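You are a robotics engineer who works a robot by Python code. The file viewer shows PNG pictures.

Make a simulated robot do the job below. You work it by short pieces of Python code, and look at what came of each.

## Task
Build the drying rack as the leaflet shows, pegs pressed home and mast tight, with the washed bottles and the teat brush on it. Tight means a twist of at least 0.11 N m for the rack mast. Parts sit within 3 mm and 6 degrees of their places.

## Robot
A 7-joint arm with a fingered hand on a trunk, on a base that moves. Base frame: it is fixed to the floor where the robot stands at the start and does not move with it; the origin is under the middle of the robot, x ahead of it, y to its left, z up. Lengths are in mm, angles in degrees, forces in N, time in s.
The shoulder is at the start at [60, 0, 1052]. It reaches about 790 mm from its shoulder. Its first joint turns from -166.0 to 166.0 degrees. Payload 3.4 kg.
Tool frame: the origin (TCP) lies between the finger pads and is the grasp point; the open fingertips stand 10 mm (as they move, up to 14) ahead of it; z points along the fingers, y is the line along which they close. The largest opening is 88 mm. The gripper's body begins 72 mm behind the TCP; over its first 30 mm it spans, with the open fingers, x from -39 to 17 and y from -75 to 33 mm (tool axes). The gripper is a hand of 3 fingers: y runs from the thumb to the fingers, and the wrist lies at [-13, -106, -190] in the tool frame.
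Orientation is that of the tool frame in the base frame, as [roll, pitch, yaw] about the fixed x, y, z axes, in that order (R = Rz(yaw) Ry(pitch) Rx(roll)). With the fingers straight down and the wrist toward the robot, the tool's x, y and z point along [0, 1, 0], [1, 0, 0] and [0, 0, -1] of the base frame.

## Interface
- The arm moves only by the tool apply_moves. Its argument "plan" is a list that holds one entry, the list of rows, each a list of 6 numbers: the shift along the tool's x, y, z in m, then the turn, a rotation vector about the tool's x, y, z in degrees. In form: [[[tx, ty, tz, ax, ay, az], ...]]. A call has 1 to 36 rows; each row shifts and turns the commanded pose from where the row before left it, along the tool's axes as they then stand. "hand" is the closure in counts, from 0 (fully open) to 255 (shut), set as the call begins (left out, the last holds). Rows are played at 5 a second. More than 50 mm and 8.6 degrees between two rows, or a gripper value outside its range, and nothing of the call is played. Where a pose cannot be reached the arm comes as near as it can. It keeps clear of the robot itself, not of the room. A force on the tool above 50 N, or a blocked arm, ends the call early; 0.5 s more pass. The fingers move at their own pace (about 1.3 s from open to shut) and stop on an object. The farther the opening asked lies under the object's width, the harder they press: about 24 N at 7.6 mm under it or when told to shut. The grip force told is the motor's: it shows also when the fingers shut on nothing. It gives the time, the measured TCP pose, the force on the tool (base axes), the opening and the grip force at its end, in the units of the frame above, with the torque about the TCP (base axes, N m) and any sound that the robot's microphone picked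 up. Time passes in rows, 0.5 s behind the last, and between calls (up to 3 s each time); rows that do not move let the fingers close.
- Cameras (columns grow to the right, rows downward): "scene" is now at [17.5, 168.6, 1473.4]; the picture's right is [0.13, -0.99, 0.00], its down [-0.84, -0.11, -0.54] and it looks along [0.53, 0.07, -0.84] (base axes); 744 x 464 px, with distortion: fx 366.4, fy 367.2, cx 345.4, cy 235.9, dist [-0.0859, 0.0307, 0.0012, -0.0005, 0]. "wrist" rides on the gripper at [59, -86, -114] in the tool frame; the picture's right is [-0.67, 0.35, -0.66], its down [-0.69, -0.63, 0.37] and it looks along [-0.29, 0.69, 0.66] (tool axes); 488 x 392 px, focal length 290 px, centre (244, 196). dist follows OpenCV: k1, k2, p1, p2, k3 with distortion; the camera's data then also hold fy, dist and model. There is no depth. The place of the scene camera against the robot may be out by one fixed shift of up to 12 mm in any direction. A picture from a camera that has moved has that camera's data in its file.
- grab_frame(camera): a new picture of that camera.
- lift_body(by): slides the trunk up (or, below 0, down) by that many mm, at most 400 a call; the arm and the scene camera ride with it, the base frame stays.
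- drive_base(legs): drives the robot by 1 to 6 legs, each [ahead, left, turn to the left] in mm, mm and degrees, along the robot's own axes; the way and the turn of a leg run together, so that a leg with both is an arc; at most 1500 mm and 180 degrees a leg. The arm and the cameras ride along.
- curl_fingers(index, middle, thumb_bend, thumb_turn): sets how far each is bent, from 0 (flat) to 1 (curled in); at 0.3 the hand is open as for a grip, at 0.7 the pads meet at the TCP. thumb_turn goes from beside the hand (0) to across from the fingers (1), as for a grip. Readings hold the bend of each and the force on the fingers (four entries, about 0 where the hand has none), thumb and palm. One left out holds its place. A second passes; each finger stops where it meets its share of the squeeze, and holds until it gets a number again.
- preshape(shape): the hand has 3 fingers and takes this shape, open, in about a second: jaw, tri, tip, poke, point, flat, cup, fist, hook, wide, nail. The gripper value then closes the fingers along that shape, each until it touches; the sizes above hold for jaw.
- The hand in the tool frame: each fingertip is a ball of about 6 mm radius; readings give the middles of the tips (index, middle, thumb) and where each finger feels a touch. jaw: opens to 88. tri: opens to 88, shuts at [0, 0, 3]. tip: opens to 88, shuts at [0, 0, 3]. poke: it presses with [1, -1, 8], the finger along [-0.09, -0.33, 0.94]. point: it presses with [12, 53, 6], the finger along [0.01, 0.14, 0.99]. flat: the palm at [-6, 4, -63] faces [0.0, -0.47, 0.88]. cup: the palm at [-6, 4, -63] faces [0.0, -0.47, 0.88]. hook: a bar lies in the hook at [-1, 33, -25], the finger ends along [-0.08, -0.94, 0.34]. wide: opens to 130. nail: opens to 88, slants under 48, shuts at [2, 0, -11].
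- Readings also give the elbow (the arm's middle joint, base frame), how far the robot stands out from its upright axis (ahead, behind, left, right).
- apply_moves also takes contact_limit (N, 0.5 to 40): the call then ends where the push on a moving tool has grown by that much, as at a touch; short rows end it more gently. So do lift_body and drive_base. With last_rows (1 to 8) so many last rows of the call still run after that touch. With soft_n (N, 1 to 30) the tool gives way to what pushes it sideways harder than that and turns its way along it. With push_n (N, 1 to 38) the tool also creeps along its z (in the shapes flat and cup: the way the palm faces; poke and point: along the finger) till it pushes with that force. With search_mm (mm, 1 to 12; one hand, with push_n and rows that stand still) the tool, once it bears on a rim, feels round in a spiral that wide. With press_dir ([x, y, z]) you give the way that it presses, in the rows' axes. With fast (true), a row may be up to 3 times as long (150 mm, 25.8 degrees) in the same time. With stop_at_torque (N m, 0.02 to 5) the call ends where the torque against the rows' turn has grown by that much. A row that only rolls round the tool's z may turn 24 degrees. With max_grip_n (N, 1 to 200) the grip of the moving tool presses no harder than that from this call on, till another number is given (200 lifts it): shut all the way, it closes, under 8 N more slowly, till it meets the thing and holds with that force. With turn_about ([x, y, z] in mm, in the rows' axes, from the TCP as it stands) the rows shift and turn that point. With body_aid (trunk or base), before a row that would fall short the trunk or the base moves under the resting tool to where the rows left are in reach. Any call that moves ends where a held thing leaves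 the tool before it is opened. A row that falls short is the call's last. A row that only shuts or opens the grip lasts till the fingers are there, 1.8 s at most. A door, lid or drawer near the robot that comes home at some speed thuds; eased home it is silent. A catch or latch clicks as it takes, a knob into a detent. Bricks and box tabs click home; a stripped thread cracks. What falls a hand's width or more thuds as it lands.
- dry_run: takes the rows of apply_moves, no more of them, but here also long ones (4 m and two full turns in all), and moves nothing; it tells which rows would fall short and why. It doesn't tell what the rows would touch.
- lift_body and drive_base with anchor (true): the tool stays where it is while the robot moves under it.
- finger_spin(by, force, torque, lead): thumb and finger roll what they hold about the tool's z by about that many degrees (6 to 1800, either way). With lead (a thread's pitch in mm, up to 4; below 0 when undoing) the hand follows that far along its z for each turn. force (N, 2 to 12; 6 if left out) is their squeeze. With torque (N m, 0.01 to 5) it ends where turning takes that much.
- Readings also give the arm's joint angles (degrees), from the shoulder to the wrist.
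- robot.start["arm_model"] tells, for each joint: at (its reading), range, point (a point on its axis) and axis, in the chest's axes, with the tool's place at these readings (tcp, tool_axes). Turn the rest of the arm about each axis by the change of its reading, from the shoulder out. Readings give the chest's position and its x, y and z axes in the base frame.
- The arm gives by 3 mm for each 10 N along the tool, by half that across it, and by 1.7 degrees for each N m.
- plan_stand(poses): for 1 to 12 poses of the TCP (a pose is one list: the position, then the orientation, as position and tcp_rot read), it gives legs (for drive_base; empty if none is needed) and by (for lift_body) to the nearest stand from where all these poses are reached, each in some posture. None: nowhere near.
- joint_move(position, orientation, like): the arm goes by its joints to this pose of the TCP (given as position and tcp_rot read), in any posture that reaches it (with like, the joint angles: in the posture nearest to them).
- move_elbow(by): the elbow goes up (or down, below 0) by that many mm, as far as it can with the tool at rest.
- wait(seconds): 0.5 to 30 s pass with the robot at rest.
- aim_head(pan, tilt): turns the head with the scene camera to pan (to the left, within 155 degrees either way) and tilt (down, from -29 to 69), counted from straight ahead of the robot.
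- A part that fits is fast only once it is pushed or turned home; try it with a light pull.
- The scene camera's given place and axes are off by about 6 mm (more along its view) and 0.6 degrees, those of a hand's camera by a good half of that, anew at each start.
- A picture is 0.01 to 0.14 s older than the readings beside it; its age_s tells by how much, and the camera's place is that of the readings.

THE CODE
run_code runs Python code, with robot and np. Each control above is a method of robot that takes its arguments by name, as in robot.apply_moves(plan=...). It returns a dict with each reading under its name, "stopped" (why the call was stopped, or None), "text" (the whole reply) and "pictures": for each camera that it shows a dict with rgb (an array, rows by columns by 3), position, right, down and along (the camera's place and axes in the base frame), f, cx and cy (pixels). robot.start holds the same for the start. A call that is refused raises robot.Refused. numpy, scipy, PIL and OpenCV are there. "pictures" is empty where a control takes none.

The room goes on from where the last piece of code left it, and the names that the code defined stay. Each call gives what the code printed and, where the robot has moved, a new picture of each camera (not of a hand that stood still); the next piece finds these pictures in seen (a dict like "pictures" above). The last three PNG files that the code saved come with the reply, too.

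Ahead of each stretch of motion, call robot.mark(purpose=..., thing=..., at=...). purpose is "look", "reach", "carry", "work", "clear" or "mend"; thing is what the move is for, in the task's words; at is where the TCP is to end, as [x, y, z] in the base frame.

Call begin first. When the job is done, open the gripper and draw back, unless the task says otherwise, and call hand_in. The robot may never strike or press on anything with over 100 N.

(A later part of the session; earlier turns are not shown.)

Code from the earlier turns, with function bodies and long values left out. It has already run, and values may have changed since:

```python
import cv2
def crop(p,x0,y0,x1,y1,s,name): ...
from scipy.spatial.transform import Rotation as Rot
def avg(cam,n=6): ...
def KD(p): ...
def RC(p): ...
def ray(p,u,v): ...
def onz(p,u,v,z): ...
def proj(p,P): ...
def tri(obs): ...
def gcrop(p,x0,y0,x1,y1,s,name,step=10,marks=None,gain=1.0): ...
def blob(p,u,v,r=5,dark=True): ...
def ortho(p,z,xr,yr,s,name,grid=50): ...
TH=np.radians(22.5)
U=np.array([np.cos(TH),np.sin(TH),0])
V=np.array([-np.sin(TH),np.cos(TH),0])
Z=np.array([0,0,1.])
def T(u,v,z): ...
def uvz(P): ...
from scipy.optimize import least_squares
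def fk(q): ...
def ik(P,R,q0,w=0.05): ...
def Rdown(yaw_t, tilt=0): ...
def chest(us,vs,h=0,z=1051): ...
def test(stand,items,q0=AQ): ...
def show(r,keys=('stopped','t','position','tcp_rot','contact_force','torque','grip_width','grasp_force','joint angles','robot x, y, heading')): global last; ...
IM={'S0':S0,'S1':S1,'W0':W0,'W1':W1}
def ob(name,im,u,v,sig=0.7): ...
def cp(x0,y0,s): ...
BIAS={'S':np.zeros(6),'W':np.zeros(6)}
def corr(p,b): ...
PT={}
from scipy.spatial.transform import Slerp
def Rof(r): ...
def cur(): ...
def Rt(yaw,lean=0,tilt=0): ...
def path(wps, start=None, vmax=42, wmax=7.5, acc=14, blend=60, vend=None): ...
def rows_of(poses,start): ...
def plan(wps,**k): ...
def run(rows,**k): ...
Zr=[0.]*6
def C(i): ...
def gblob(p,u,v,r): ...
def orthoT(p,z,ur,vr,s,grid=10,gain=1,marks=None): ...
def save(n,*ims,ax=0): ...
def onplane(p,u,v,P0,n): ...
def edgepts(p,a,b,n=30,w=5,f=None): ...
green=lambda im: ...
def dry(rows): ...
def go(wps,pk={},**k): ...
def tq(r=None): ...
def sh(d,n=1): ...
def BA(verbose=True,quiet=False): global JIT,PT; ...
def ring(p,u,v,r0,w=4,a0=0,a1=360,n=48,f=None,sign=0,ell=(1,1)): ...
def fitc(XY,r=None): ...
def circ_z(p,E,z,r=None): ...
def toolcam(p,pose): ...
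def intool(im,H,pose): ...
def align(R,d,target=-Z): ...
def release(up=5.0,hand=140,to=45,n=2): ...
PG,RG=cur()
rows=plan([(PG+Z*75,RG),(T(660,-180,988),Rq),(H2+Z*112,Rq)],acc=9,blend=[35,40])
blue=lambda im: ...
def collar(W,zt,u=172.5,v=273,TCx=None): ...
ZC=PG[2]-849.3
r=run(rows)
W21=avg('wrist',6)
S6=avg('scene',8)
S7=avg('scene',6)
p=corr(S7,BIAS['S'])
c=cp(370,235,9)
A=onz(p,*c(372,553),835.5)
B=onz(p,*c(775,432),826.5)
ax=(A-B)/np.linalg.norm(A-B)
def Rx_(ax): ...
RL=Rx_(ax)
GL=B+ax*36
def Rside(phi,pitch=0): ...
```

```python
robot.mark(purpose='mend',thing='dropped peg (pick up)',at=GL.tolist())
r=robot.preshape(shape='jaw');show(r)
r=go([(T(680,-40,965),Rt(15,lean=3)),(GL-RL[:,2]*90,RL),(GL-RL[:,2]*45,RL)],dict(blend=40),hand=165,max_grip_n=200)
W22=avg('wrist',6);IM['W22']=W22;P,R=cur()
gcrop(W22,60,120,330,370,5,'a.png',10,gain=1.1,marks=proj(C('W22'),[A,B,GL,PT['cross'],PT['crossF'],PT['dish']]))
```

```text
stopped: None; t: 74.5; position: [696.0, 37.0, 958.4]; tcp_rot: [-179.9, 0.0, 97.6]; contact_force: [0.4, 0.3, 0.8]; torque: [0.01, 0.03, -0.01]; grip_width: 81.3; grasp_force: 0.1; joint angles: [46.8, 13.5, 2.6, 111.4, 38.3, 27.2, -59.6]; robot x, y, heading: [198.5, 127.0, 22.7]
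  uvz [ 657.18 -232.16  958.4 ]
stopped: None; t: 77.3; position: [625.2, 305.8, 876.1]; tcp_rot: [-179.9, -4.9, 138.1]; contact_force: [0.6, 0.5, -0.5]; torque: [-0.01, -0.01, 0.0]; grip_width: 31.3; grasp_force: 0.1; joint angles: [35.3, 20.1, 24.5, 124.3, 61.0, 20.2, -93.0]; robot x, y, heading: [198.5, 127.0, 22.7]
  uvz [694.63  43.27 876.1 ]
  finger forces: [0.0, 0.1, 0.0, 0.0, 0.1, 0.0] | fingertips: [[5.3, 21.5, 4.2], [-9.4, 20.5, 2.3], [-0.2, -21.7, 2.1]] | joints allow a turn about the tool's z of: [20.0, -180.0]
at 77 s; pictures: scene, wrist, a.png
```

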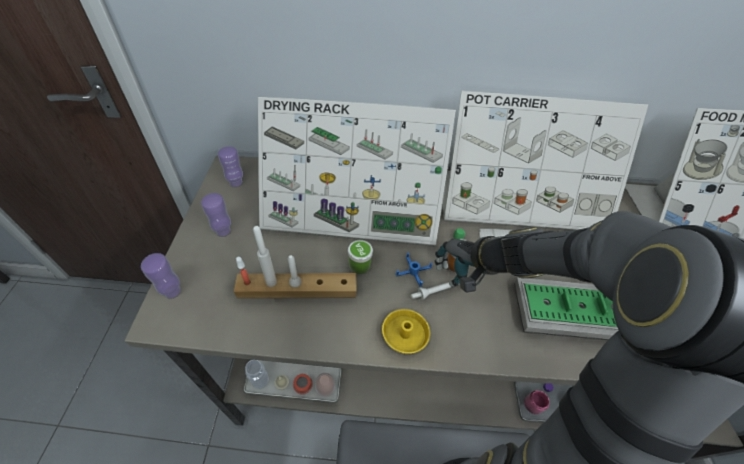

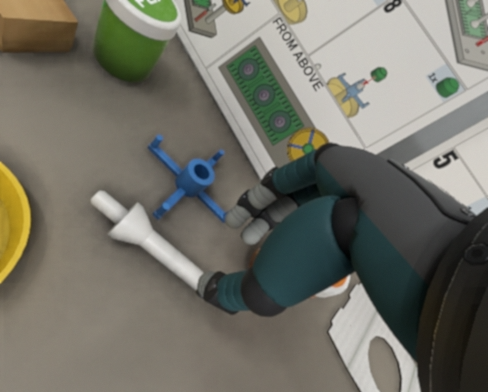

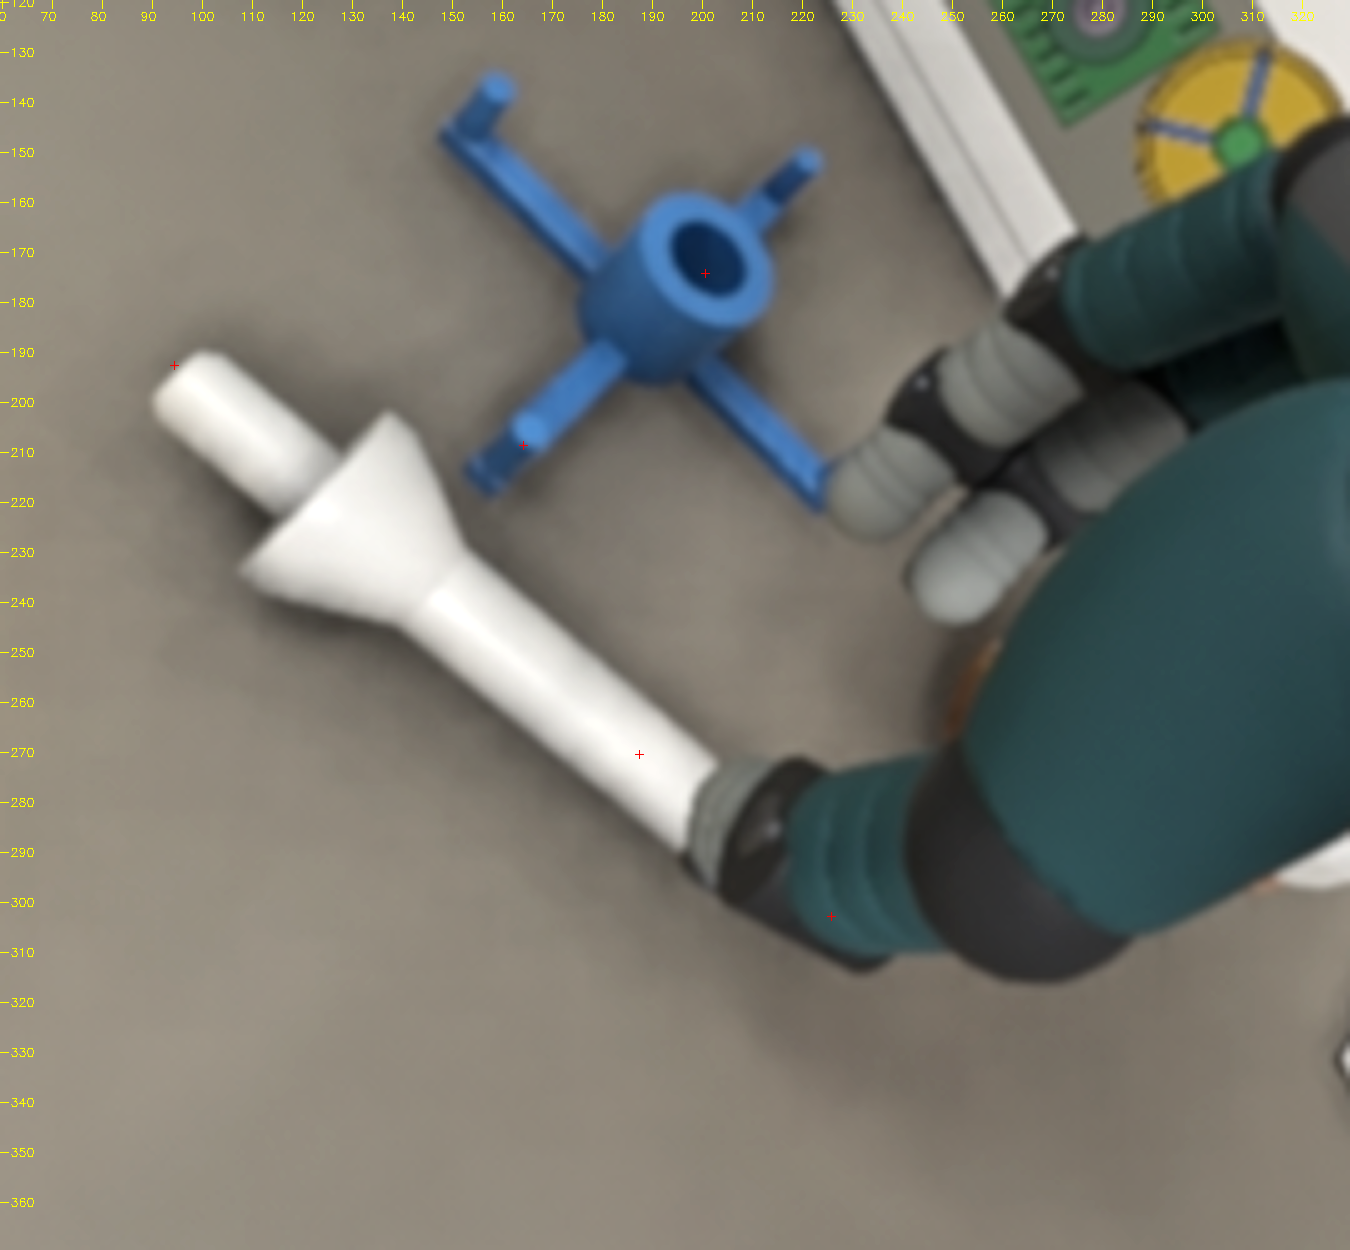

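```python
c=cp(60,120,5)
for n,a in {'cross':(708,259),'crossF':(531,432),'crossL':(497,89),'crossB':(808,162)}.items(): ob(n,'W22',*c(*a),.4)
BA(['cross','crossF','crossL','crossB','crossR','dish','cardR','sl1'])
p=C('W22');ZTAB=820.6
a1=onz(p,*c(238,572),ZTAB+12.8);a2=onz(p,*c(390,410),ZTAB+12.8);CC=(a1+a2)/2;print('collar',uvz(CC),np.linalg.norm(a1-a2))
e1=edgepts(W22,c(480,552),c(700,748),n=12,w=3);e2=edgepts(W22,c(420,640),c(670,842),n=12,w=3)
def plane_of(p,E):
    D=np.array([ray(p,*e)[1] for e in E]);n=np.linalg.svd(D)[2][2];return n
def cyl(p,E1,E2,rad=None):
    n1,n2=plane_of(p,E1),plane_of(p,E2)
    m1=ray(p,*E1.mean(0))[1];m2=ray(p,*E2.mean(0))[1]
    n1=n1*np.sign(n1@m2);n2=n2*np.sign(n2@m1)
    nm=(n1-n2)/np.linalg.norm(n1-n2);half=np.arccos(np.clip(-n1@n2,-1,1))/2
    d=np.cross(n1,n2);d/=np.linalg.norm(d)
    return nm,half,d
nm,half,d=cyl(p,e1,e2)
o=p['position'];sl=np.radians(5.1);h=np.cross(nm,Z)
def ax_in_plane(nm,slope):
    f=lambda a:np.array([np.cos(a)*np.cos(slope),np.sin(a)*np.cos(slope),np.sin(slope)])
    a=least_squares(lambda a:f(a[0])@nm,[np.arctan2(ax[1],ax[0])]).x[0];return f(a)
ax2=ax_in_plane(nm,sl);print('collar off mid plane',(CC-o)@nm,'axis',uvz(ax2),uvz(ax),'free dir',uvz(d))
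dist=np.linalg.norm(np.cross(CC-o,ax2));print('shaft dia',2*dist*np.sin(half))
tp=onz(p,*c(178,376),ZTAB+14.6);print('spigot len',(tp-CC)@ax2, 'dia',np.linalg.norm(onz(p,*c(270,510),ZTAB+13.5)-onz(p,*c(328,447),ZTAB+13.5)))
```

```text
bias W [1.39, 0.86, -5.1, 0.08, 0.11, 0.3] sd [0.99, 0.87, 0.96, 0.1, 0.1, 0.09] last jit W22 [-0.27, 1.06, -0.0, -0.1, -0.02, -0.01]
cross    [735.05 100.54 840.68] [0.75 0.68 1.37]
crossF   [698.24  87.19 834.28] [0.71 0.66 1.41]
crossL   [721.4  137.08 834.49] [0.73 0.71 1.39]
crossB   [771.85 113.98 833.99] [0.98 1.   1.59]
crossR   [747.23  63.84 834.9 ] [0.97 0.77 1.55]
dish     [585.62 121.43 854.76] [0.83 0.76 1.52]
cardR    [ 832.99 -423.31  821.96] [2.28 1.3  1.56]
sl1      [ 854.38 -269.87  821.97] [1.44 0.91 1.55]
collar [669.99  90.44 833.4 ] 28.181842258072447
collar off mid plane -0.5279207921770489 axis [-0.44  0.89  0.09] [-0.43  0.9   0.08] free dir [ 0.5  -0.84 -0.23]
shaft dia 12.27880978713481
spigot len 19.73198928436395 dia 10.774339022914868
at 77 s; pictures: none, as the robot has not moved
```

```python
RL=Rx_(ax2)@Rot.from_euler('y',2,degrees=True).as_matrix();print(uvz(RL[:,2]),'z.axis',RL[:,2]@ax2)
CCm=CC+nm*0.25
GL=CCm-ax2*51.5-RL[:,2]*2.3
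jit=C('W22')['position']-corr(W22,BIAS['W'])['position'];print(uvz(GL),uvz(jit))
r=go([(GL-jit+Z*3.5,RL)],dict(acc=7))
r=run([Zr]*5,push_n=1.5);print(*tq())
W23=avg('wrist',4);IM['W23']=W23;P,R=cur()
gcrop(W23,100,130,330,350,5,'a.png',10,gain=1.2,marks=proj(C('W23'),[CC,CCm-ax2*51.5]))
```

```text
[-0.05  0.11 -0.99] z.axis 0.03489949670250097
[692.55  44.06 830.99] [-0.48 -0.78 -0.61]
stopped: None; t: 79.4; position: [623.9, 305.7, 834.1]; tcp_rot: [179.9, -7.0, 138.5]; contact_force: [-0.4, -0.5, 0.2]; torque: [-0.01, 0.01, -0.01]; grip_width: 31.3; grasp_force: 0.0; joint angles: [37.6, 29.0, 26.1, 123.3, 71.6, 17.3, -107.7]; robot x, y, heading: [198.5, 127.0, 22.7]
  uvz [693.39  43.67 834.1 ]
  finger forces: [0.0, 0.0, 0.1, 0.0, 0.0, 0.1] | fingertips: [[5.3, 21.5, 4.2], [-9.4, 20.5, 2.3], [-0.2, -21.7, 2.1]] | joints allow a turn about the tool's z of: [10.0, -180.0]
stopped: None; t: 80.6; position: [623.3, 307.7, 831.5]; tcp_rot: [179.9, -7.0, 138.5]; contact_force: [-1.0, 0.0, 0.1]; torque: [-0.02, 0.06, 0.01]; grip_width: 31.3; grasp_force: 0.1; joint angles: [37.8, 29.6, 26.5, 123.2, 72.3, 16.9, -108.6]; robot x, y, heading: [198.5, 127.0, 22.7]
  uvz [693.61  45.75 831.5 ]
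  mean force: [-0.22, 0.11, 0.01] | finger forces: [0.1, 0.0, 0.0, 0.0, 0.0, 0.1] | fingertips: [[5.3, 21.5, 4.2], [-9.4, 20.5, 2.3], [-0.2, -21.7, 2.1]] | joints allow a turn about the tool's z of: [10.0, -180.0]
F [-0.92  0.38  0.1 ] Fm [-0.16  0.19  0.01] T(Nmm) [ 4.48 63.09 10.  ]
at 81 s; pictures: scene, wrist, a.png
```

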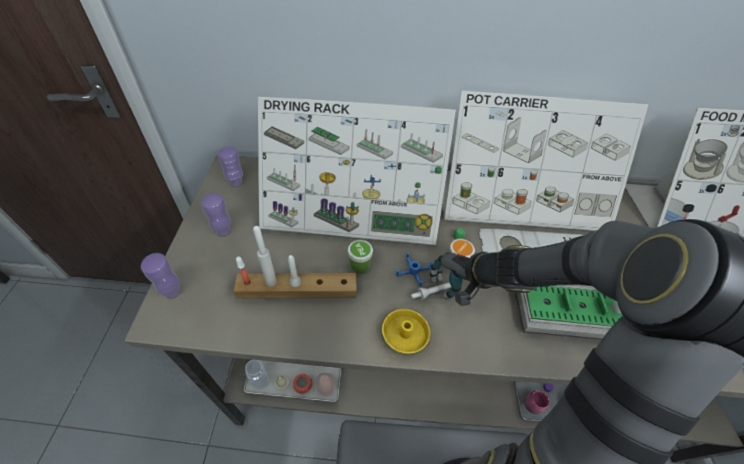

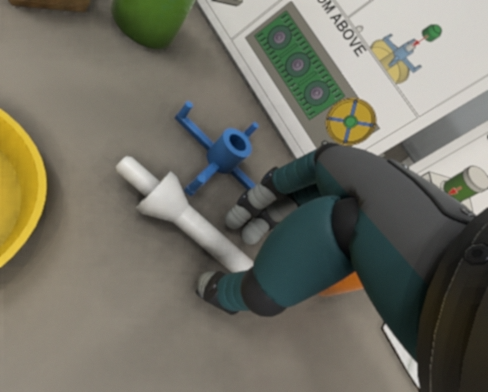

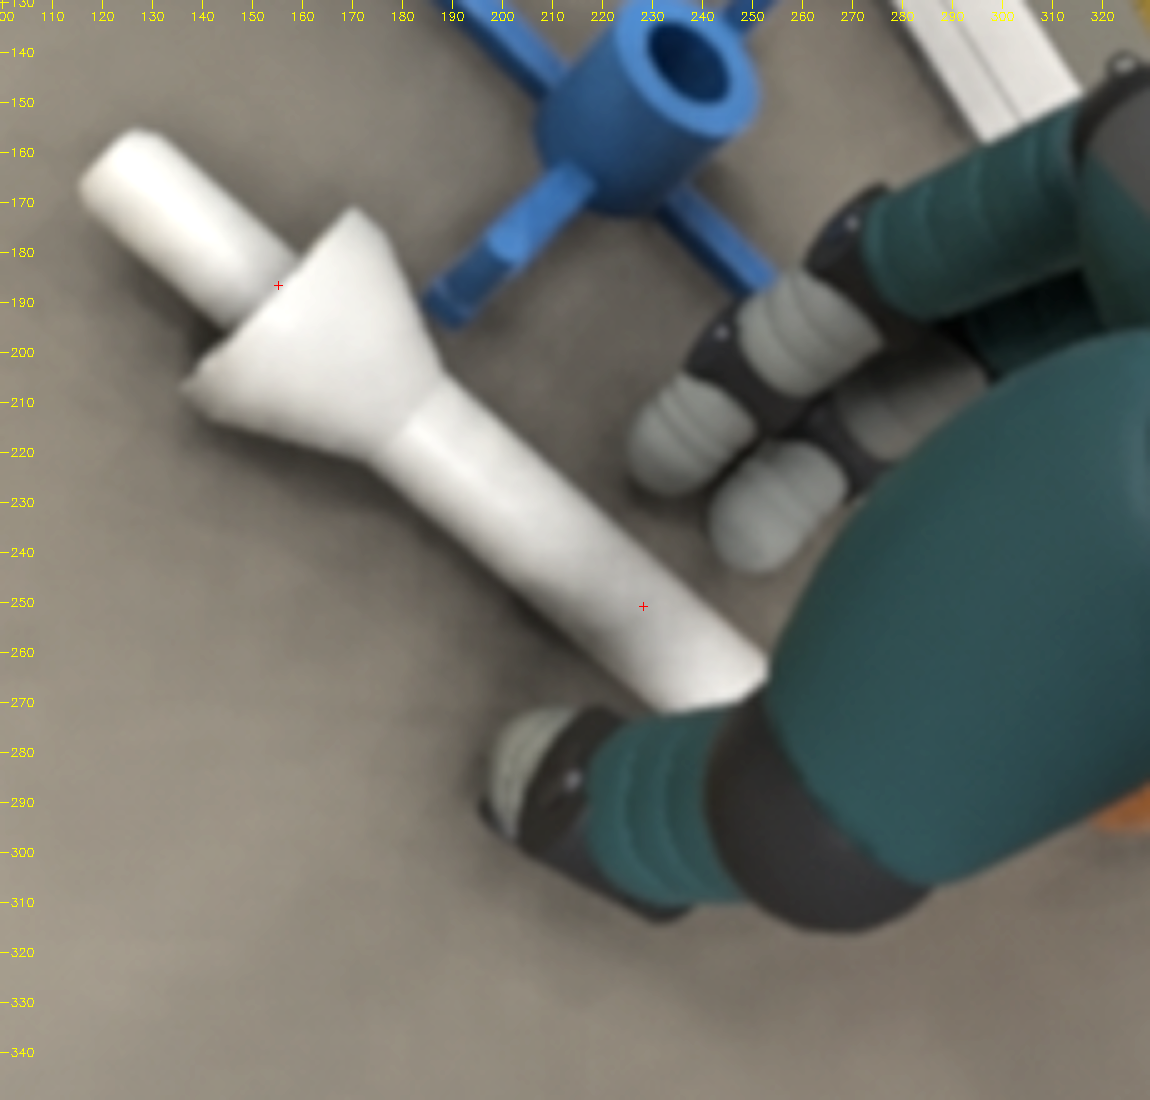

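```python
r=run([Zr]*3,push_n=1.5);print(*tq())
r=run([Zr]*2,hand=255,max_grip_n=8);print(*tq())
W24=avg('wrist',4);IM['W24']=W24;P,R=cur()
gcrop(W24,100,130,330,350,5,'a.png',10,gain=1.2,marks=proj(C('W24'),[CC,CCm-ax2*51.5]))
```

```text
stopped: None; t: 81.5; position: [622.8, 307.8, 830.3]; tcp_rot: [179.8, -7.0, 138.5]; contact_force: [0.7, 0.0, 3.4]; torque: [0.04, -0.12, -0.01]; grip_width: 31.3; grasp_force: 0.0; joint angles: [38.1, 30.0, 26.8, 123.2, 72.8, 16.6, -109.4]; robot x, y, heading: [198.5, 127.1, 22.7]
  uvz [693.18  46.03 830.3 ]
  mean force: [0.1, 0.0, 0.52] | finger forces: [0.0, 3.1, 0.0, 0.1, 0.0, 0.0] | fingertips: [[5.3, 21.5, 4.2], [-9.4, 20.5, 2.3], [-0.2, -21.7, 2.1]] | touch: [-, [-13.1, 19.2, 8.6], -] | joints allow a turn about the tool's z of: [10.0, -180.0]
F [ 0.65 -0.27  3.4 ] Fm [ 0.09 -0.04  0.52] T(Nmm) [  -8.97 -126.17  -10.  ]
stopped: None; t: 83.3; position: [622.4, 307.9, 829.9]; tcp_rot: [179.9, -7.0, 138.5]; contact_force: [0.2, 1.0, 1.5]; torque: [0.01, -0.02, 0.01]; grip_width: 8.4; grasp_force: 8.3; joint angles: [38.1, 30.0, 26.8, 123.2, 72.8, 16.6, -109.4]; robot x, y, heading: [198.5, 127.0, 22.7]
  uvz [692.85  46.28 829.9 ]
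  mean force: [0.71, 0.58, 3.05] | finger forces: [5.5, 4.2, 0.1, 0.1, 7.7, 0.0] | fingertips: [[5.5, 6.7, 3.9], [-8.7, 8.9, 2.0], [-0.9, -12.1, 1.8]] | touch: [[4.4, 3.7, 2.9], [-11.1, 5.7, 5.7], [0.5, -7.6, 1.9]] | joints allow a turn about the tool's z of: [10.0, -180.0]
F [0.57 0.85 1.5 ] Fm [0.88 0.26 3.05] T(Nmm) [  1.59 -22.3   10.  ]
at 83 s; pictures: scene, wrist, a.png
```

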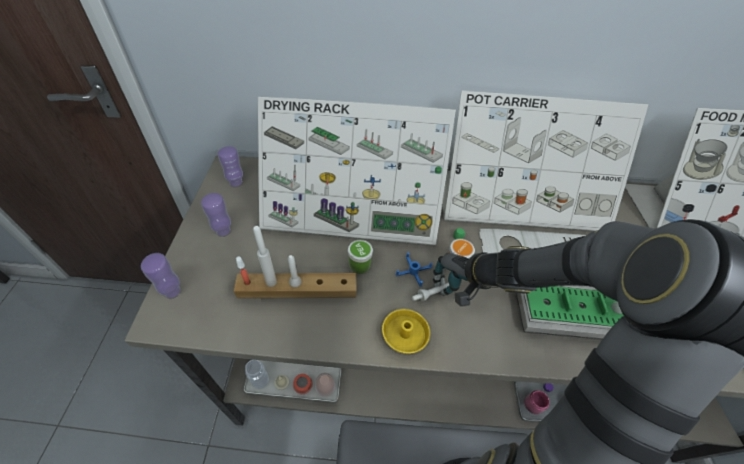

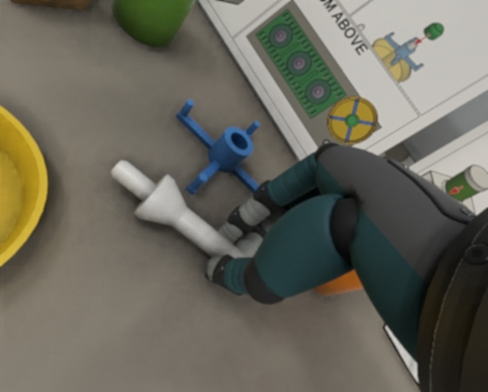

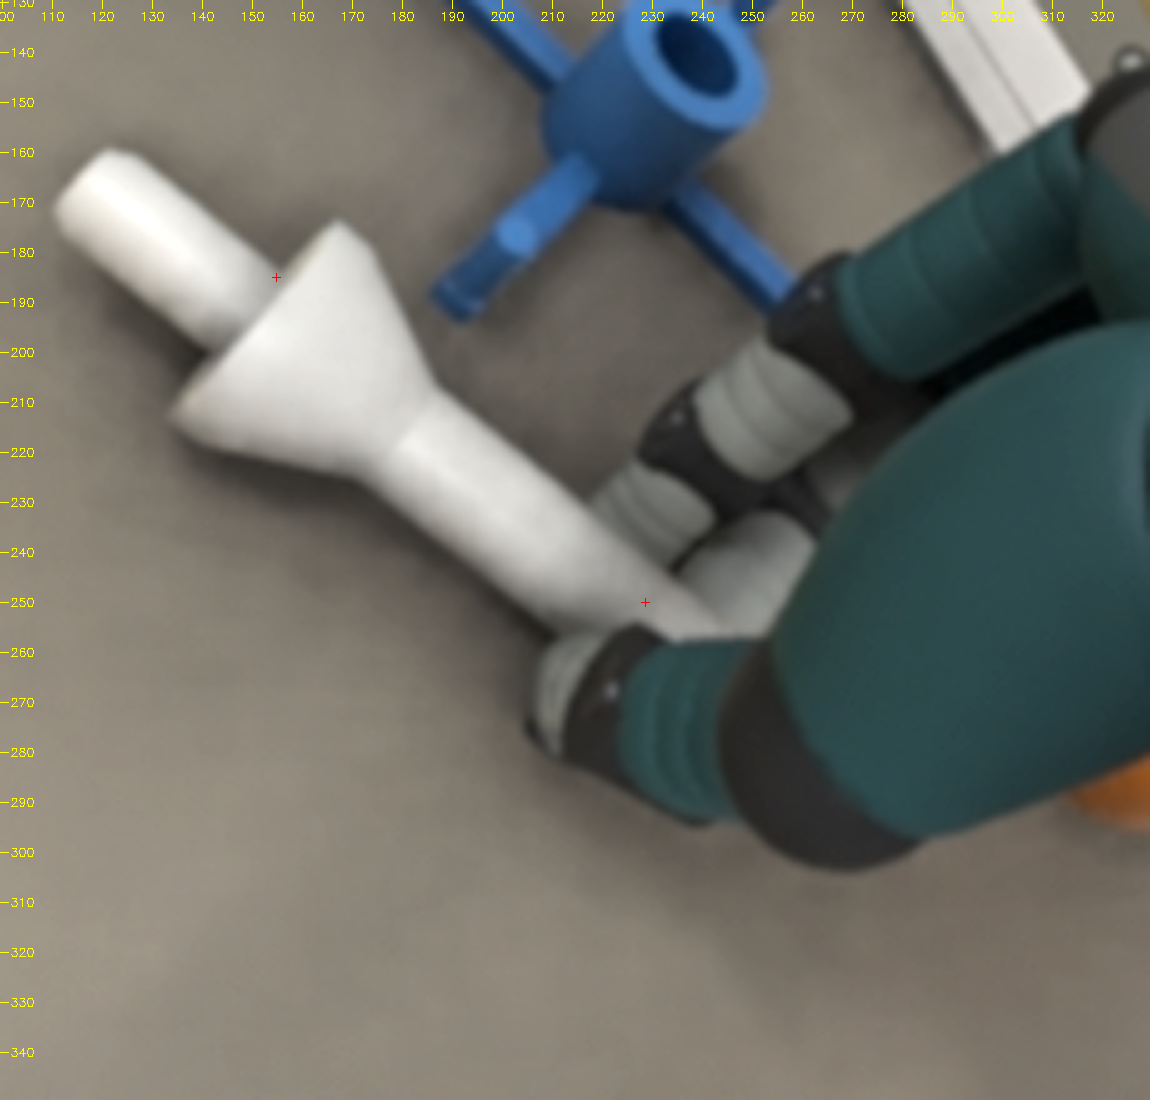

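```python
r=run(plan([(P+Z*30,R)],vmax=8,acc=6))
W25=avg('wrist',4);IM['W25']=W25;P,R=cur()
def pair(Wa,Wb,x0=100,y0=130,x1=330,y1=330,s=4,gain=1.2):
    f=lambda W:np.clip(cv2.resize(W['rgb'][y0:y1,x0:x1],None,fx=s,fy=s,interpolation=cv2.INTER_CUBIC)*float(gain),0,255).astype(np.uint8)
    save('a.png',f(Wa),f(Wb),ax=1)
pair(W24,W25)
```

```text
stopped: None; t: 84.8; position: [623.3, 308.1, 860.3]; tcp_rot: [179.9, -7.0, 138.5]; contact_force: [0.2, -0.2, -0.8]; torque: [-0.03, -0.03, 0.01]; grip_width: 7.0; grasp_force: 7.5; joint angles: [34.6, 23.3, 23.2, 123.7, 65.4, 20.9, -98.1]; robot x, y, heading: [198.5, 127.0, 22.7]
  uvz [693.76  46.12 860.3 ]
  finger forces: [5.4, 1.9, 0.0, 0.0, 7.4, 0.1] | fingertips: [[5.5, 6.7, 3.9], [-9.0, 8.2, 3.4], [-0.9, -12.1, 1.8]] | touch: [[3.4, 3.7, 3.0], [-10.4, 3.9, 2.7], [-0.4, -8.9, 3.1]] | joints allow a turn about the tool's z of: [30.0, -180.0]
at 85 s; pictures: scene, wrist, a.png
```

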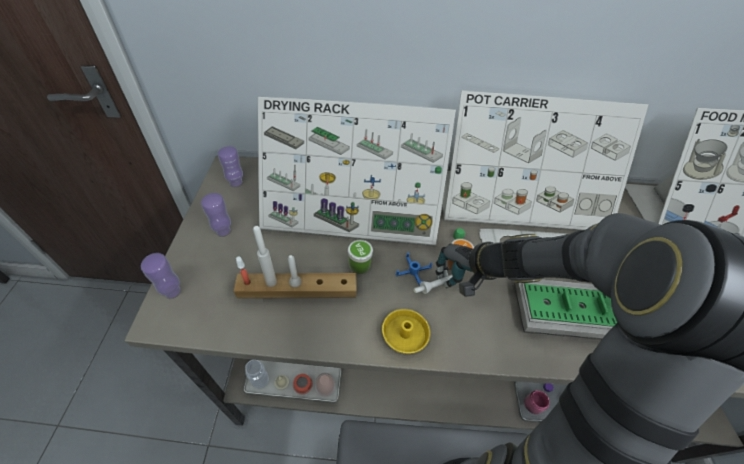

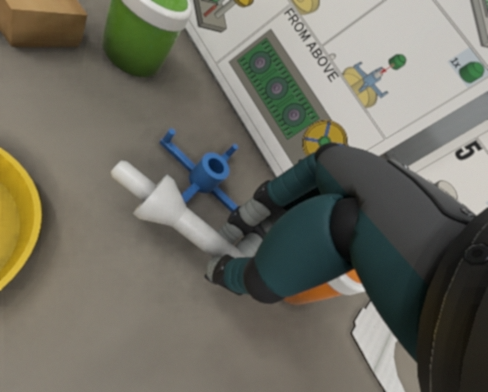

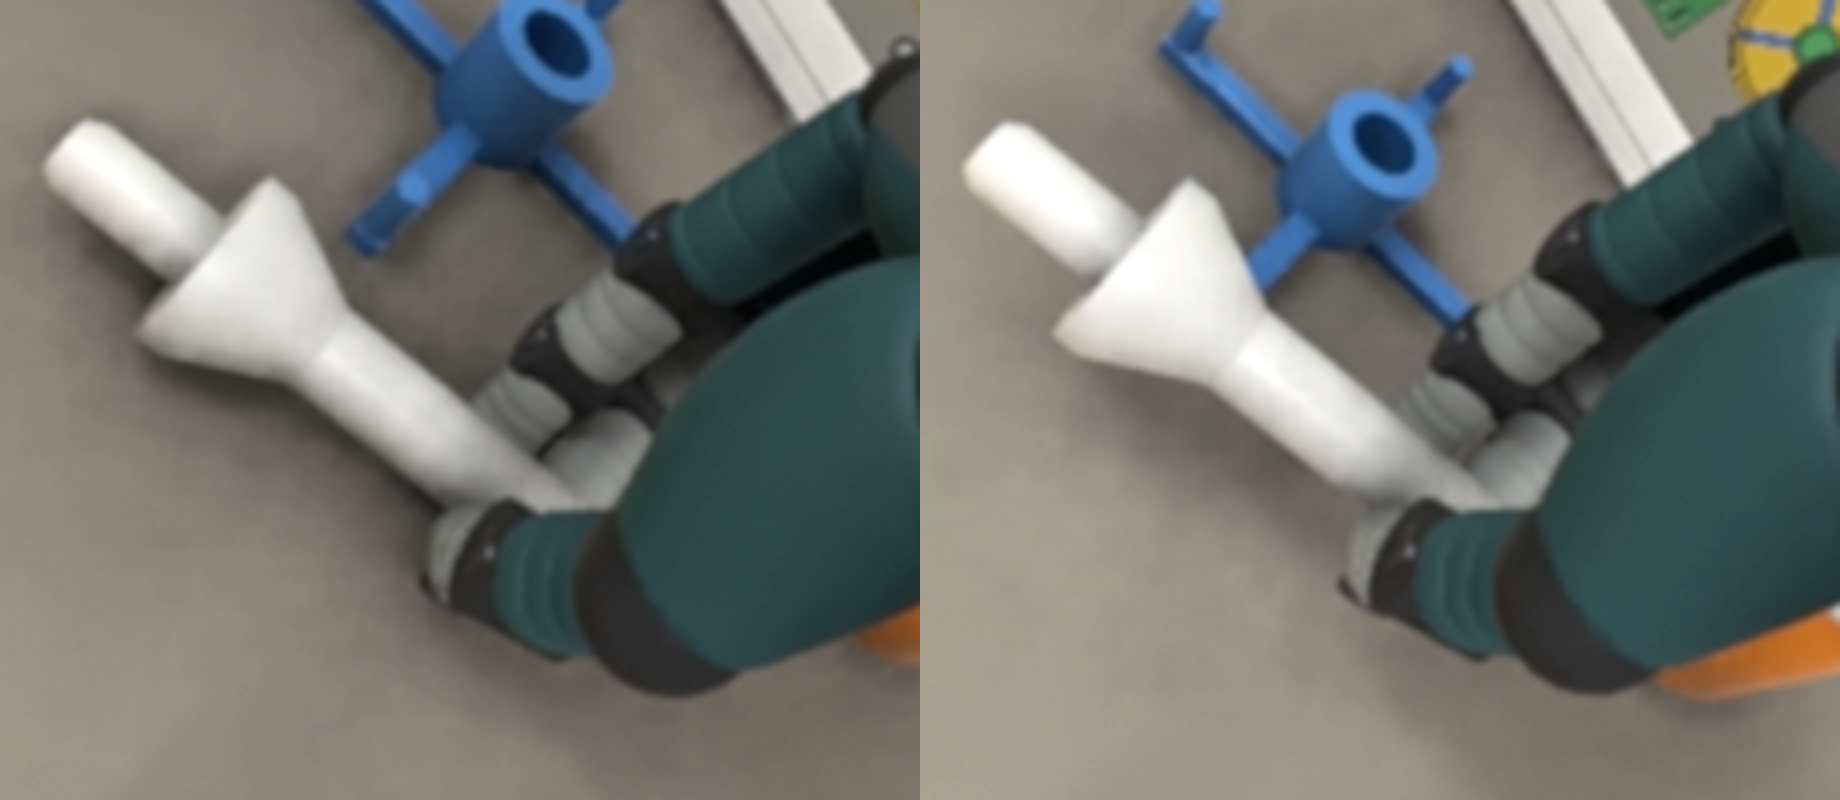

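```python
def basis(a):
    e1=np.cross(a,[.3,.5,.81]);e1/=np.linalg.norm(e1);return e1,np.cross(a,e1)
def sil(cam,O,a,segs,arcs=()):
    # segs: (s0,r0,s1,r1,n); arcs: (s,r,sign,half angle,n) rim arcs on the side sign*a as seen; returns 3D points and tangents
    Cc=cam['position'];X=[];Tn=[]
    w=O-Cc;wp=w-a*(w@a);D=np.linalg.norm(wp);e1=wp/D;e2=np.cross(a,e1)
    for s0,r0,s1,r1,n in segs:
        k=(r1-r0)/(s1-s0)
        for sg in (1,-1):
            for t in np.linspace(0,1,n):
                s=s0+(s1-s0)*t;r=r0+(r1-r0)*t;h=w@a+s;c=np.clip((k*h-r)/D,-1,1);e=c*e1+sg*np.sqrt(1-c*c)*e2
                X.append(O+s*a+r*e);Tn.append(a+k*e)
    for s,r,side,ha,n in arcs:
        for t in np.radians(np.linspace(-ha,ha,n)):
            e=side*np.cos(t)*e1+np.sin(t)*e2;X.append(O+s*a+r*e);Tn.append(np.cross(a,e))
    return np.array(X),np.array(Tn)
def findedge(g,uv,nn,w):
    s=np.arange(-w,w+.01,.25);xy=(uv[:,None,:]+s[None,:,None]*nn[:,None,:]).astype(np.float32)
    pr=cv2.remap(g,xy[...,0],xy[...,1],cv2.INTER_CUBIC);pr=pr.reshape(len(uv),len(s),-1)
    gr=np.linalg.norm(np.gradient(pr,axis=1),axis=2);out=[];st=[]
    for q in gr:
        k=q.argmax();lo,hi=max(0,k-5),k+6;ww=np.clip(q[lo:hi]-.5*q[k],0,None);out.append((s[lo:hi]@ww)/(ww.sum()+1e-9));st.append(q[k])
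    return np.array(out),np.array(st)
def fitrev(cam,img,O,a,model,prm=(),psd=(),prior=None,ws=(5,3,2,2),name=None,box=None):
    g=img['rgb'].astype(np.float32);e1,e2=basis(a);x=np.r_[0,0,0,0,0,prm].astype(float)
    def st(x):
        aa=a+e1*x[3]/100+e2*x[4]/100;return O+x[:3],aa/np.linalg.norm(aa)
    for w in ws:
        X,Tn=sil(cam,*st(x),*model(x[5:]));uv=proj(cam,X);t=proj(cam,X+Tn*.2)-uv;t/=np.linalg.norm(t,axis=1)[:,None];nn=np.c_[-t[:,1],t[:,0]]
        d,sg=findedge(g,uv,nn,w);E=uv+nn*d[:,None];wt=np.clip(sg/1.5,0,1)
        def f(x):
            o,aa=st(x);X,_=sil(cam,o,aa,*model(x[5:]));r=((proj(cam,X)-E)*nn).sum(1)*wt/.4
            return np.r_[r,(x[5:]-prm)/np.array(psd) if len(prm) else [],x[:5]/20,prior(o,aa) if prior else []]
        s=least_squares(f,x,loss='soft_l1',f_scale=1.);x=s.x
    o,aa=st(x);X,_=sil(cam,o,aa,*model(x[5:]));uv=proj(cam,X)
    if name:
        lo=np.maximum(uv.min(0)-25,0).astype(int);hi=np.minimum(uv.max(0)+25,img['rgb'].shape[1::-1]).astype(int)
        gcrop(img,lo[0],lo[1],hi[0],hi[1],int(min(8,1100/max(hi-lo))),name,10,marks=uv)
    return o,aa,x[5:],float(np.median(np.abs(((uv-E)*nn).sum(1))))
# peg: O at the collar's underside, a toward the top; prm: spigot r, cone r at s=4, cone r at s=13, shaft r
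def pegside(q): return [(-17,q[0],-3,q[0],8),(4.5,q[1],13,q[2],8),(18,q[3],38,q[3],12)],[(-20,q[0]-1.3,-1,30,3)]
p=C('W23')
o,aa,q,e=fitrev(p,W23,CCm,-ax2,pegside,prm=np.array([5,12,7,6.]),psd=[.5,1,1,.5],prior=lambda o,a:np.array([(o[2]-833.4)/.2,(a[2]+np.sin(sl))/.005]),name='b.png')
print(uvz(o),uvz(aa),q,e);PEGQ=q
TCAM=toolcam(corr(W25,BIAS['W']),(P,R))
pin=np.array([-1.,-2.2,2.5])
def onpin(pin,sd=.6): return lambda o,a:np.cross(pin-o,a)/sd
Ot,at,_,e=fitrev(TCAM,W25,R.T@(CCm+Z*30-P),R.T@-ax2,lambda q:pegside(PEGQ),prior=onpin(pin),name='a.png');print('in hand',Ot,at,e)
```

```text
[668.4   89.35 833.4 ] [ 0.44 -0.89 -0.09] [ 4.87 11.93  8.08  5.89] 0.06548886191871149
in hand [ 47.44 -11.92  -9.26] [-0.96  0.1   0.24] 0.9059206878649044
at 85 s; pictures: b.png, a.png
```

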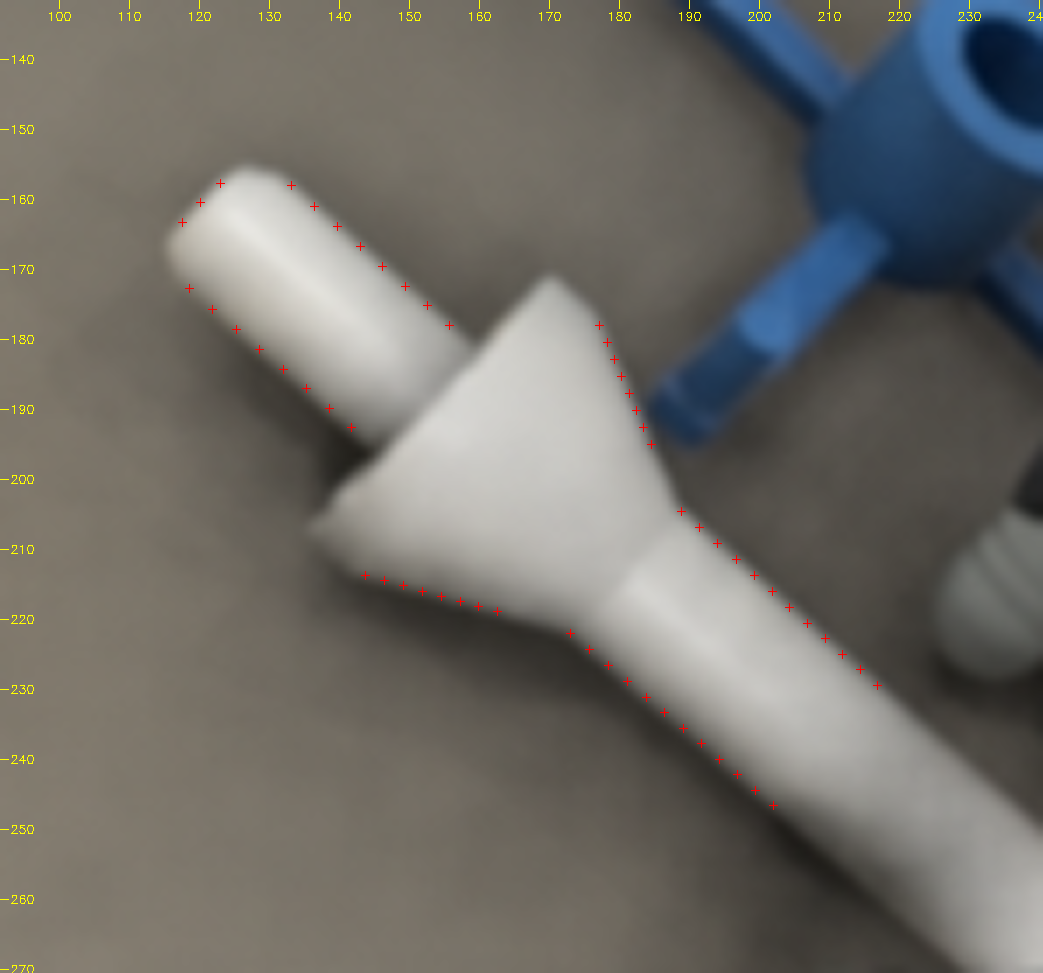

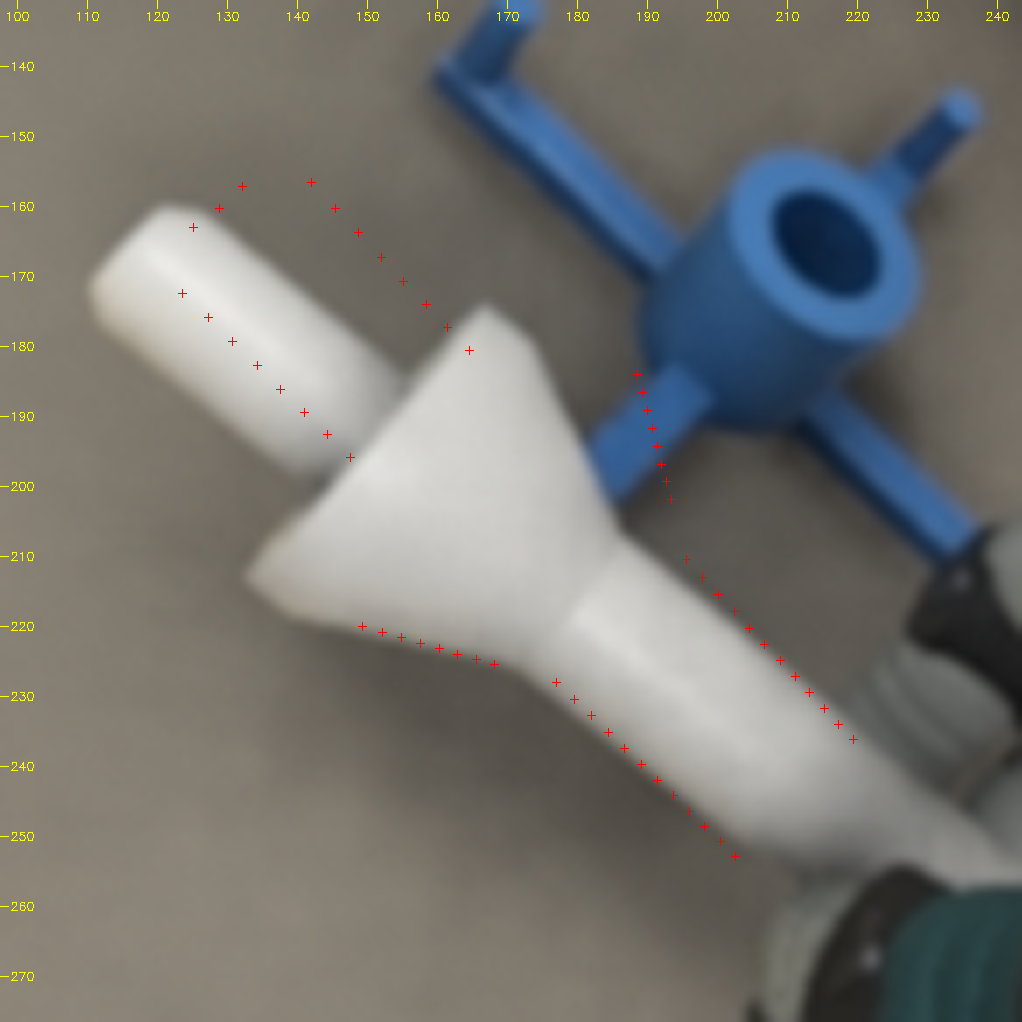

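```python
def initrev(cam,uv,pin,L):
    o,d=ray(cam,*uv);w=o-pin;b=w@d;t=-b+np.array([-1,1])*np.sqrt(max(b*b-w@w+L*L,0))
    return [o+d*k for k in t]
O0=onplane(TCAM,150,193.5,np.array([0,0,3.6]),np.array([0,0,1.]));a0=(pin-O0)/np.linalg.norm(pin-O0);print(O0,a0)
Ot,at,_,e=fitrev(TCAM,W25,O0,a0,lambda q:pegside(PEGQ),prior=onpin(pin),name='a.png',ws=(3,2,2));print('in hand',Ot,at,e,'tip',Ot-20*at)
RS=align(Rside(-15),-at)
PS=PT['h2']+Z*(3+14)-RS@(Ot-20*at);print(uvz(PS),'z',uvz(RS[:,2]))
Rmid=Slerp([0,1],Rot.from_matrix([R,RS]))(.55).as_matrix()
ps,st=path([(P+Z*55,R),(T(690,-110,955),Rmid),(PS+Z*28,RS),(PS,RS)],acc=9,blend=[30,60,15])
rowsS=rows_of(ps,st);print(len(rowsS),dry(rowsS))
for p_,r_ in ps: print(uvz(p_).round(),'cam',uvz(p_+r_@[62,-95,-124]).round(),'wrist',uvz(p_+r_@[-13,-106,-190]).round(),'tip',uvz(p_+r_@(Ot-20*at)).round())
```

```text
[49.64 -7.13  3.6 ] [-1.    0.1  -0.02]
in hand [49.41 -6.34  4.53] [-1.    0.04 -0.04] 0.07060413001878268 tip [69.37 -7.17  5.28]
[ 658.3  -230.02  931.48] z [ 0.97 -0.26 -0.04]
20 True
[694.  46. 867.] cam [588.  46. 998.] wrist [ 614.  -33. 1054.] tip [657. 105. 871.]
[694.  46. 883.] cam [ 588.   46. 1014.] wrist [ 614.  -33. 1070.] tip [657. 105. 887.]
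[694.  43. 908.] cam [ 588.   43. 1038.] wrist [ 614.  -36. 1095.] tip [657. 103. 911.]
[693.  33. 919.] cam [ 580.   36. 1042.] wrist [ 605.  -39. 1104.] tip [655.  92. 917.]
[693.  13. 924.] cam [ 568.   20. 1036.] wrist [ 590.  -50. 1105.] tip [652.  69. 914.]
[692.  -7. 929.] cam [ 557.    2. 1028.] wrist [ 575.  -61. 1104.] tip [651.  46. 911.]
[692. -28. 934.] cam [ 547.  -18. 1019.] wrist [ 560.  -74. 1101.] tip [650.  22. 908.]
[691. -48. 939.] cam [ 539.  -39. 1010.] wrist [ 546.  -89. 1097.] tip [650.  -2. 906.]
[691. -69. 944.] cam [532. -62. 999.] wrist [ 533. -104. 1090.] tip [652. -27. 904.]
[690. -89. 950.] cam [527. -85. 988.] wrist [ 520. -121. 1082.] tip [653. -53. 902.]
[ 689. -108.  953.] cam [ 522. -109.  976.] wrist [ 508. -138. 1071.] tip [655. -77. 900.]
[ 685. -129.  956.] cam [ 517. -136.  963.] wrist [ 495. -159. 1058.] tip [ 655. -103.  897.]
[ 680. -148.  956.] cam [ 513. -163.  949.] wrist [ 483. -180. 1043.] tip [ 655. -129.  894.]
[ 675. -167.  957.] cam [ 510. -191.  935.] wrist [ 471. -202. 1027.] tip [ 656. -154.  891.]
[ 670. -186.  958.] cam [ 509. -219.  922.] wrist [ 462. -225. 1011.] tip [ 656. -179.  890.]
[ 665. -205.  959.] cam [ 509. -248.  911.] wrist [ 455. -250.  995.] tip [ 658. -203.  889.]
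[ 661. -221.  959.] cam [ 511. -272.  903.] wrist [ 450. -271.  983.] tip [ 659. -223.  889.]
[ 659. -229.  954.] cam [ 513. -286.  893.] wrist [ 448. -283.  970.] tip [ 660. -234.  885.]
[ 658. -230.  939.] cam [ 512. -287.  877.] wrist [ 448. -284.  954.] tip [ 660. -235.  869.]
[ 658. -230.  931.] cam [ 512. -287.  870.] wrist [ 448. -284.  947.] tip [ 660. -235.  862.]
at 85 s; pictures: scene, wrist, a.png
```

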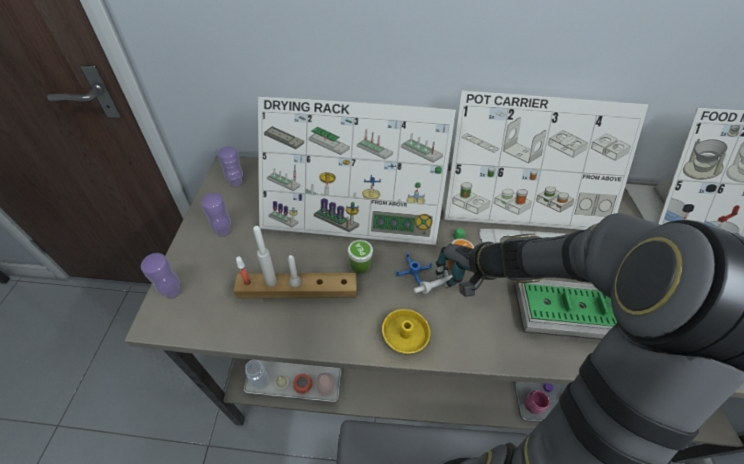

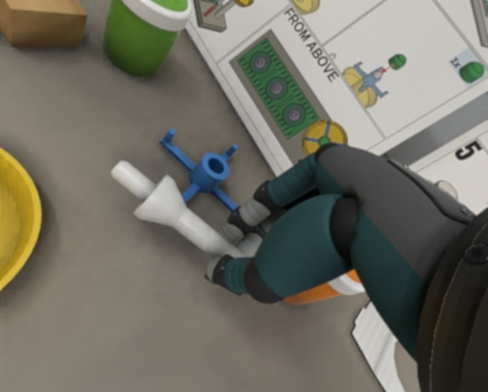

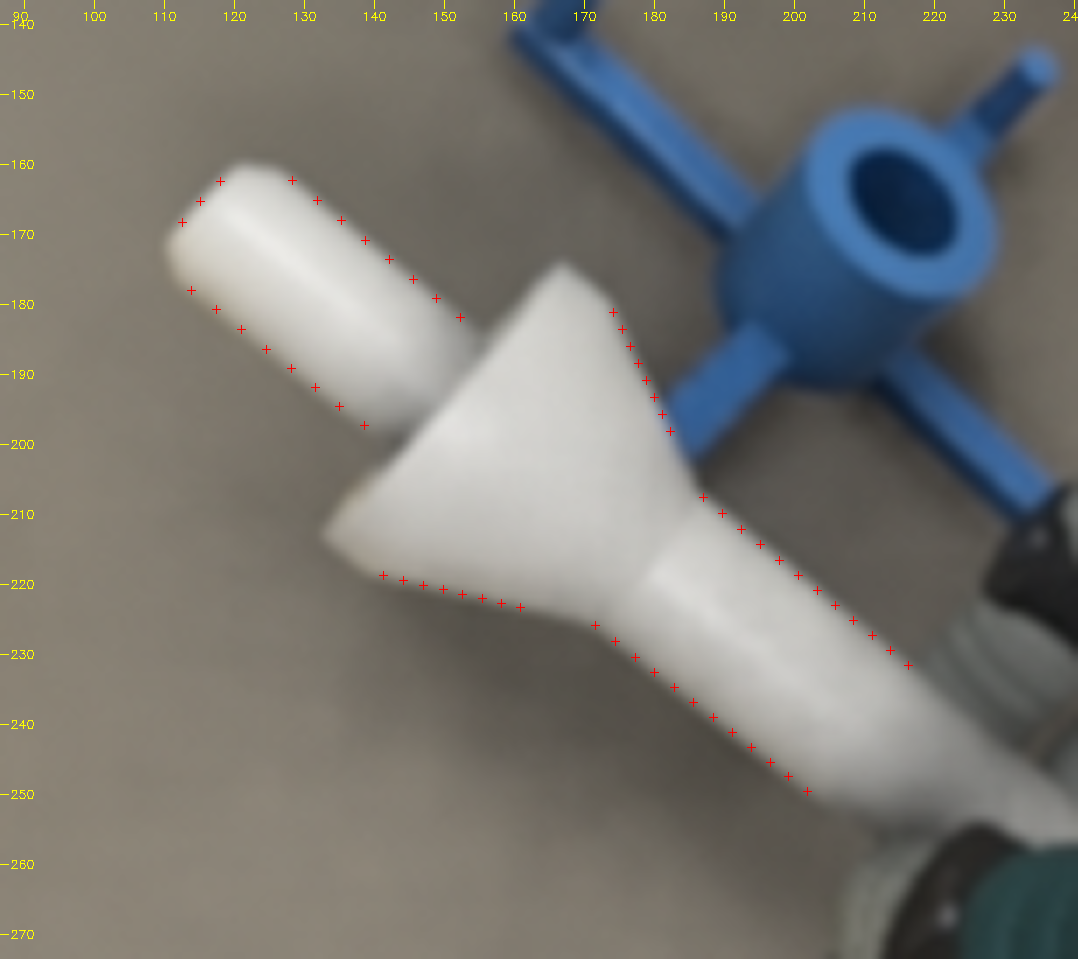

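```python
robot.mark(purpose='mend',thing='dropped peg (carry to its hole)',at=(PS-Z*25).tolist())
r=run(rowsS)
W26=avg('wrist',6);IM['W26']=W26;P,R=cur()
Ot,at,_,e=fitrev(TCAM,W26,Ot,at,lambda q:pegside(PEGQ),prior=onpin(pin+[0,-1,0]),name='a.png',ws=(3,2,2));print('in hand',Ot,at,e,'tip',uvz(P+R@(Ot-20*at)),'axis',uvz(R@at))
gcrop(W26,0,0,260,300,4,'b.png',10,gain=1.2,marks=proj(C('W26'),[PT[n]+Z*3 for n in ['h1','h2','h3']]+[PT[n] for n in ['bFL','bBL','bBR','bFR']]))
S8=avg('scene',6);gcrop(S8,510,240,690,370,7,'c.png',10,marks=proj(corr(S8,BIAS['S']),[PT[n]+Z*3 for n in ['h1','h2']]+[P+R@(Ot-20*at),P+R@Ot]))
```

```text
stopped: None; t: 90.1; position: [696.7, 37.4, 931.4]; tcp_rot: [135.1, 86.9, 142.8]; contact_force: [0.0, 0.1, 0.1]; torque: [0.04, 0.01, -0.02]; grip_width: 7.2; grasp_force: 8.4; joint angles: [130.4, 113.6, 83.3, 111.9, -28.4, 39.9, -171.9]; robot x, y, heading: [198.5, 127.1, 22.7]
  uvz [ 657.98 -232.06  931.4 ]
  finger forces: [5.3, 1.9, 0.0, 0.0, 7.2, 0.1] | fingertips: [[5.5, 6.7, 3.9], [-9.0, 8.2, 3.4], [-0.9, -12.1, 1.8]] | touch: [[4.4, 3.3, 3.0], [-9.2, 4.1, 3.2], [0.0, -8.1, 3.0]] | joints allow a turn about the tool's z of: [20.0, -70.0]
in hand [49.28 -4.89  7.17] [-1.    0.02 -0.08] 0.1901557709643017 tip [ 663.18 -236.2   861.75] axis [-0.04 -0.01  1.  ]
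at 90 s; pictures: scene, wrist, a.png, b.png, c.png
```

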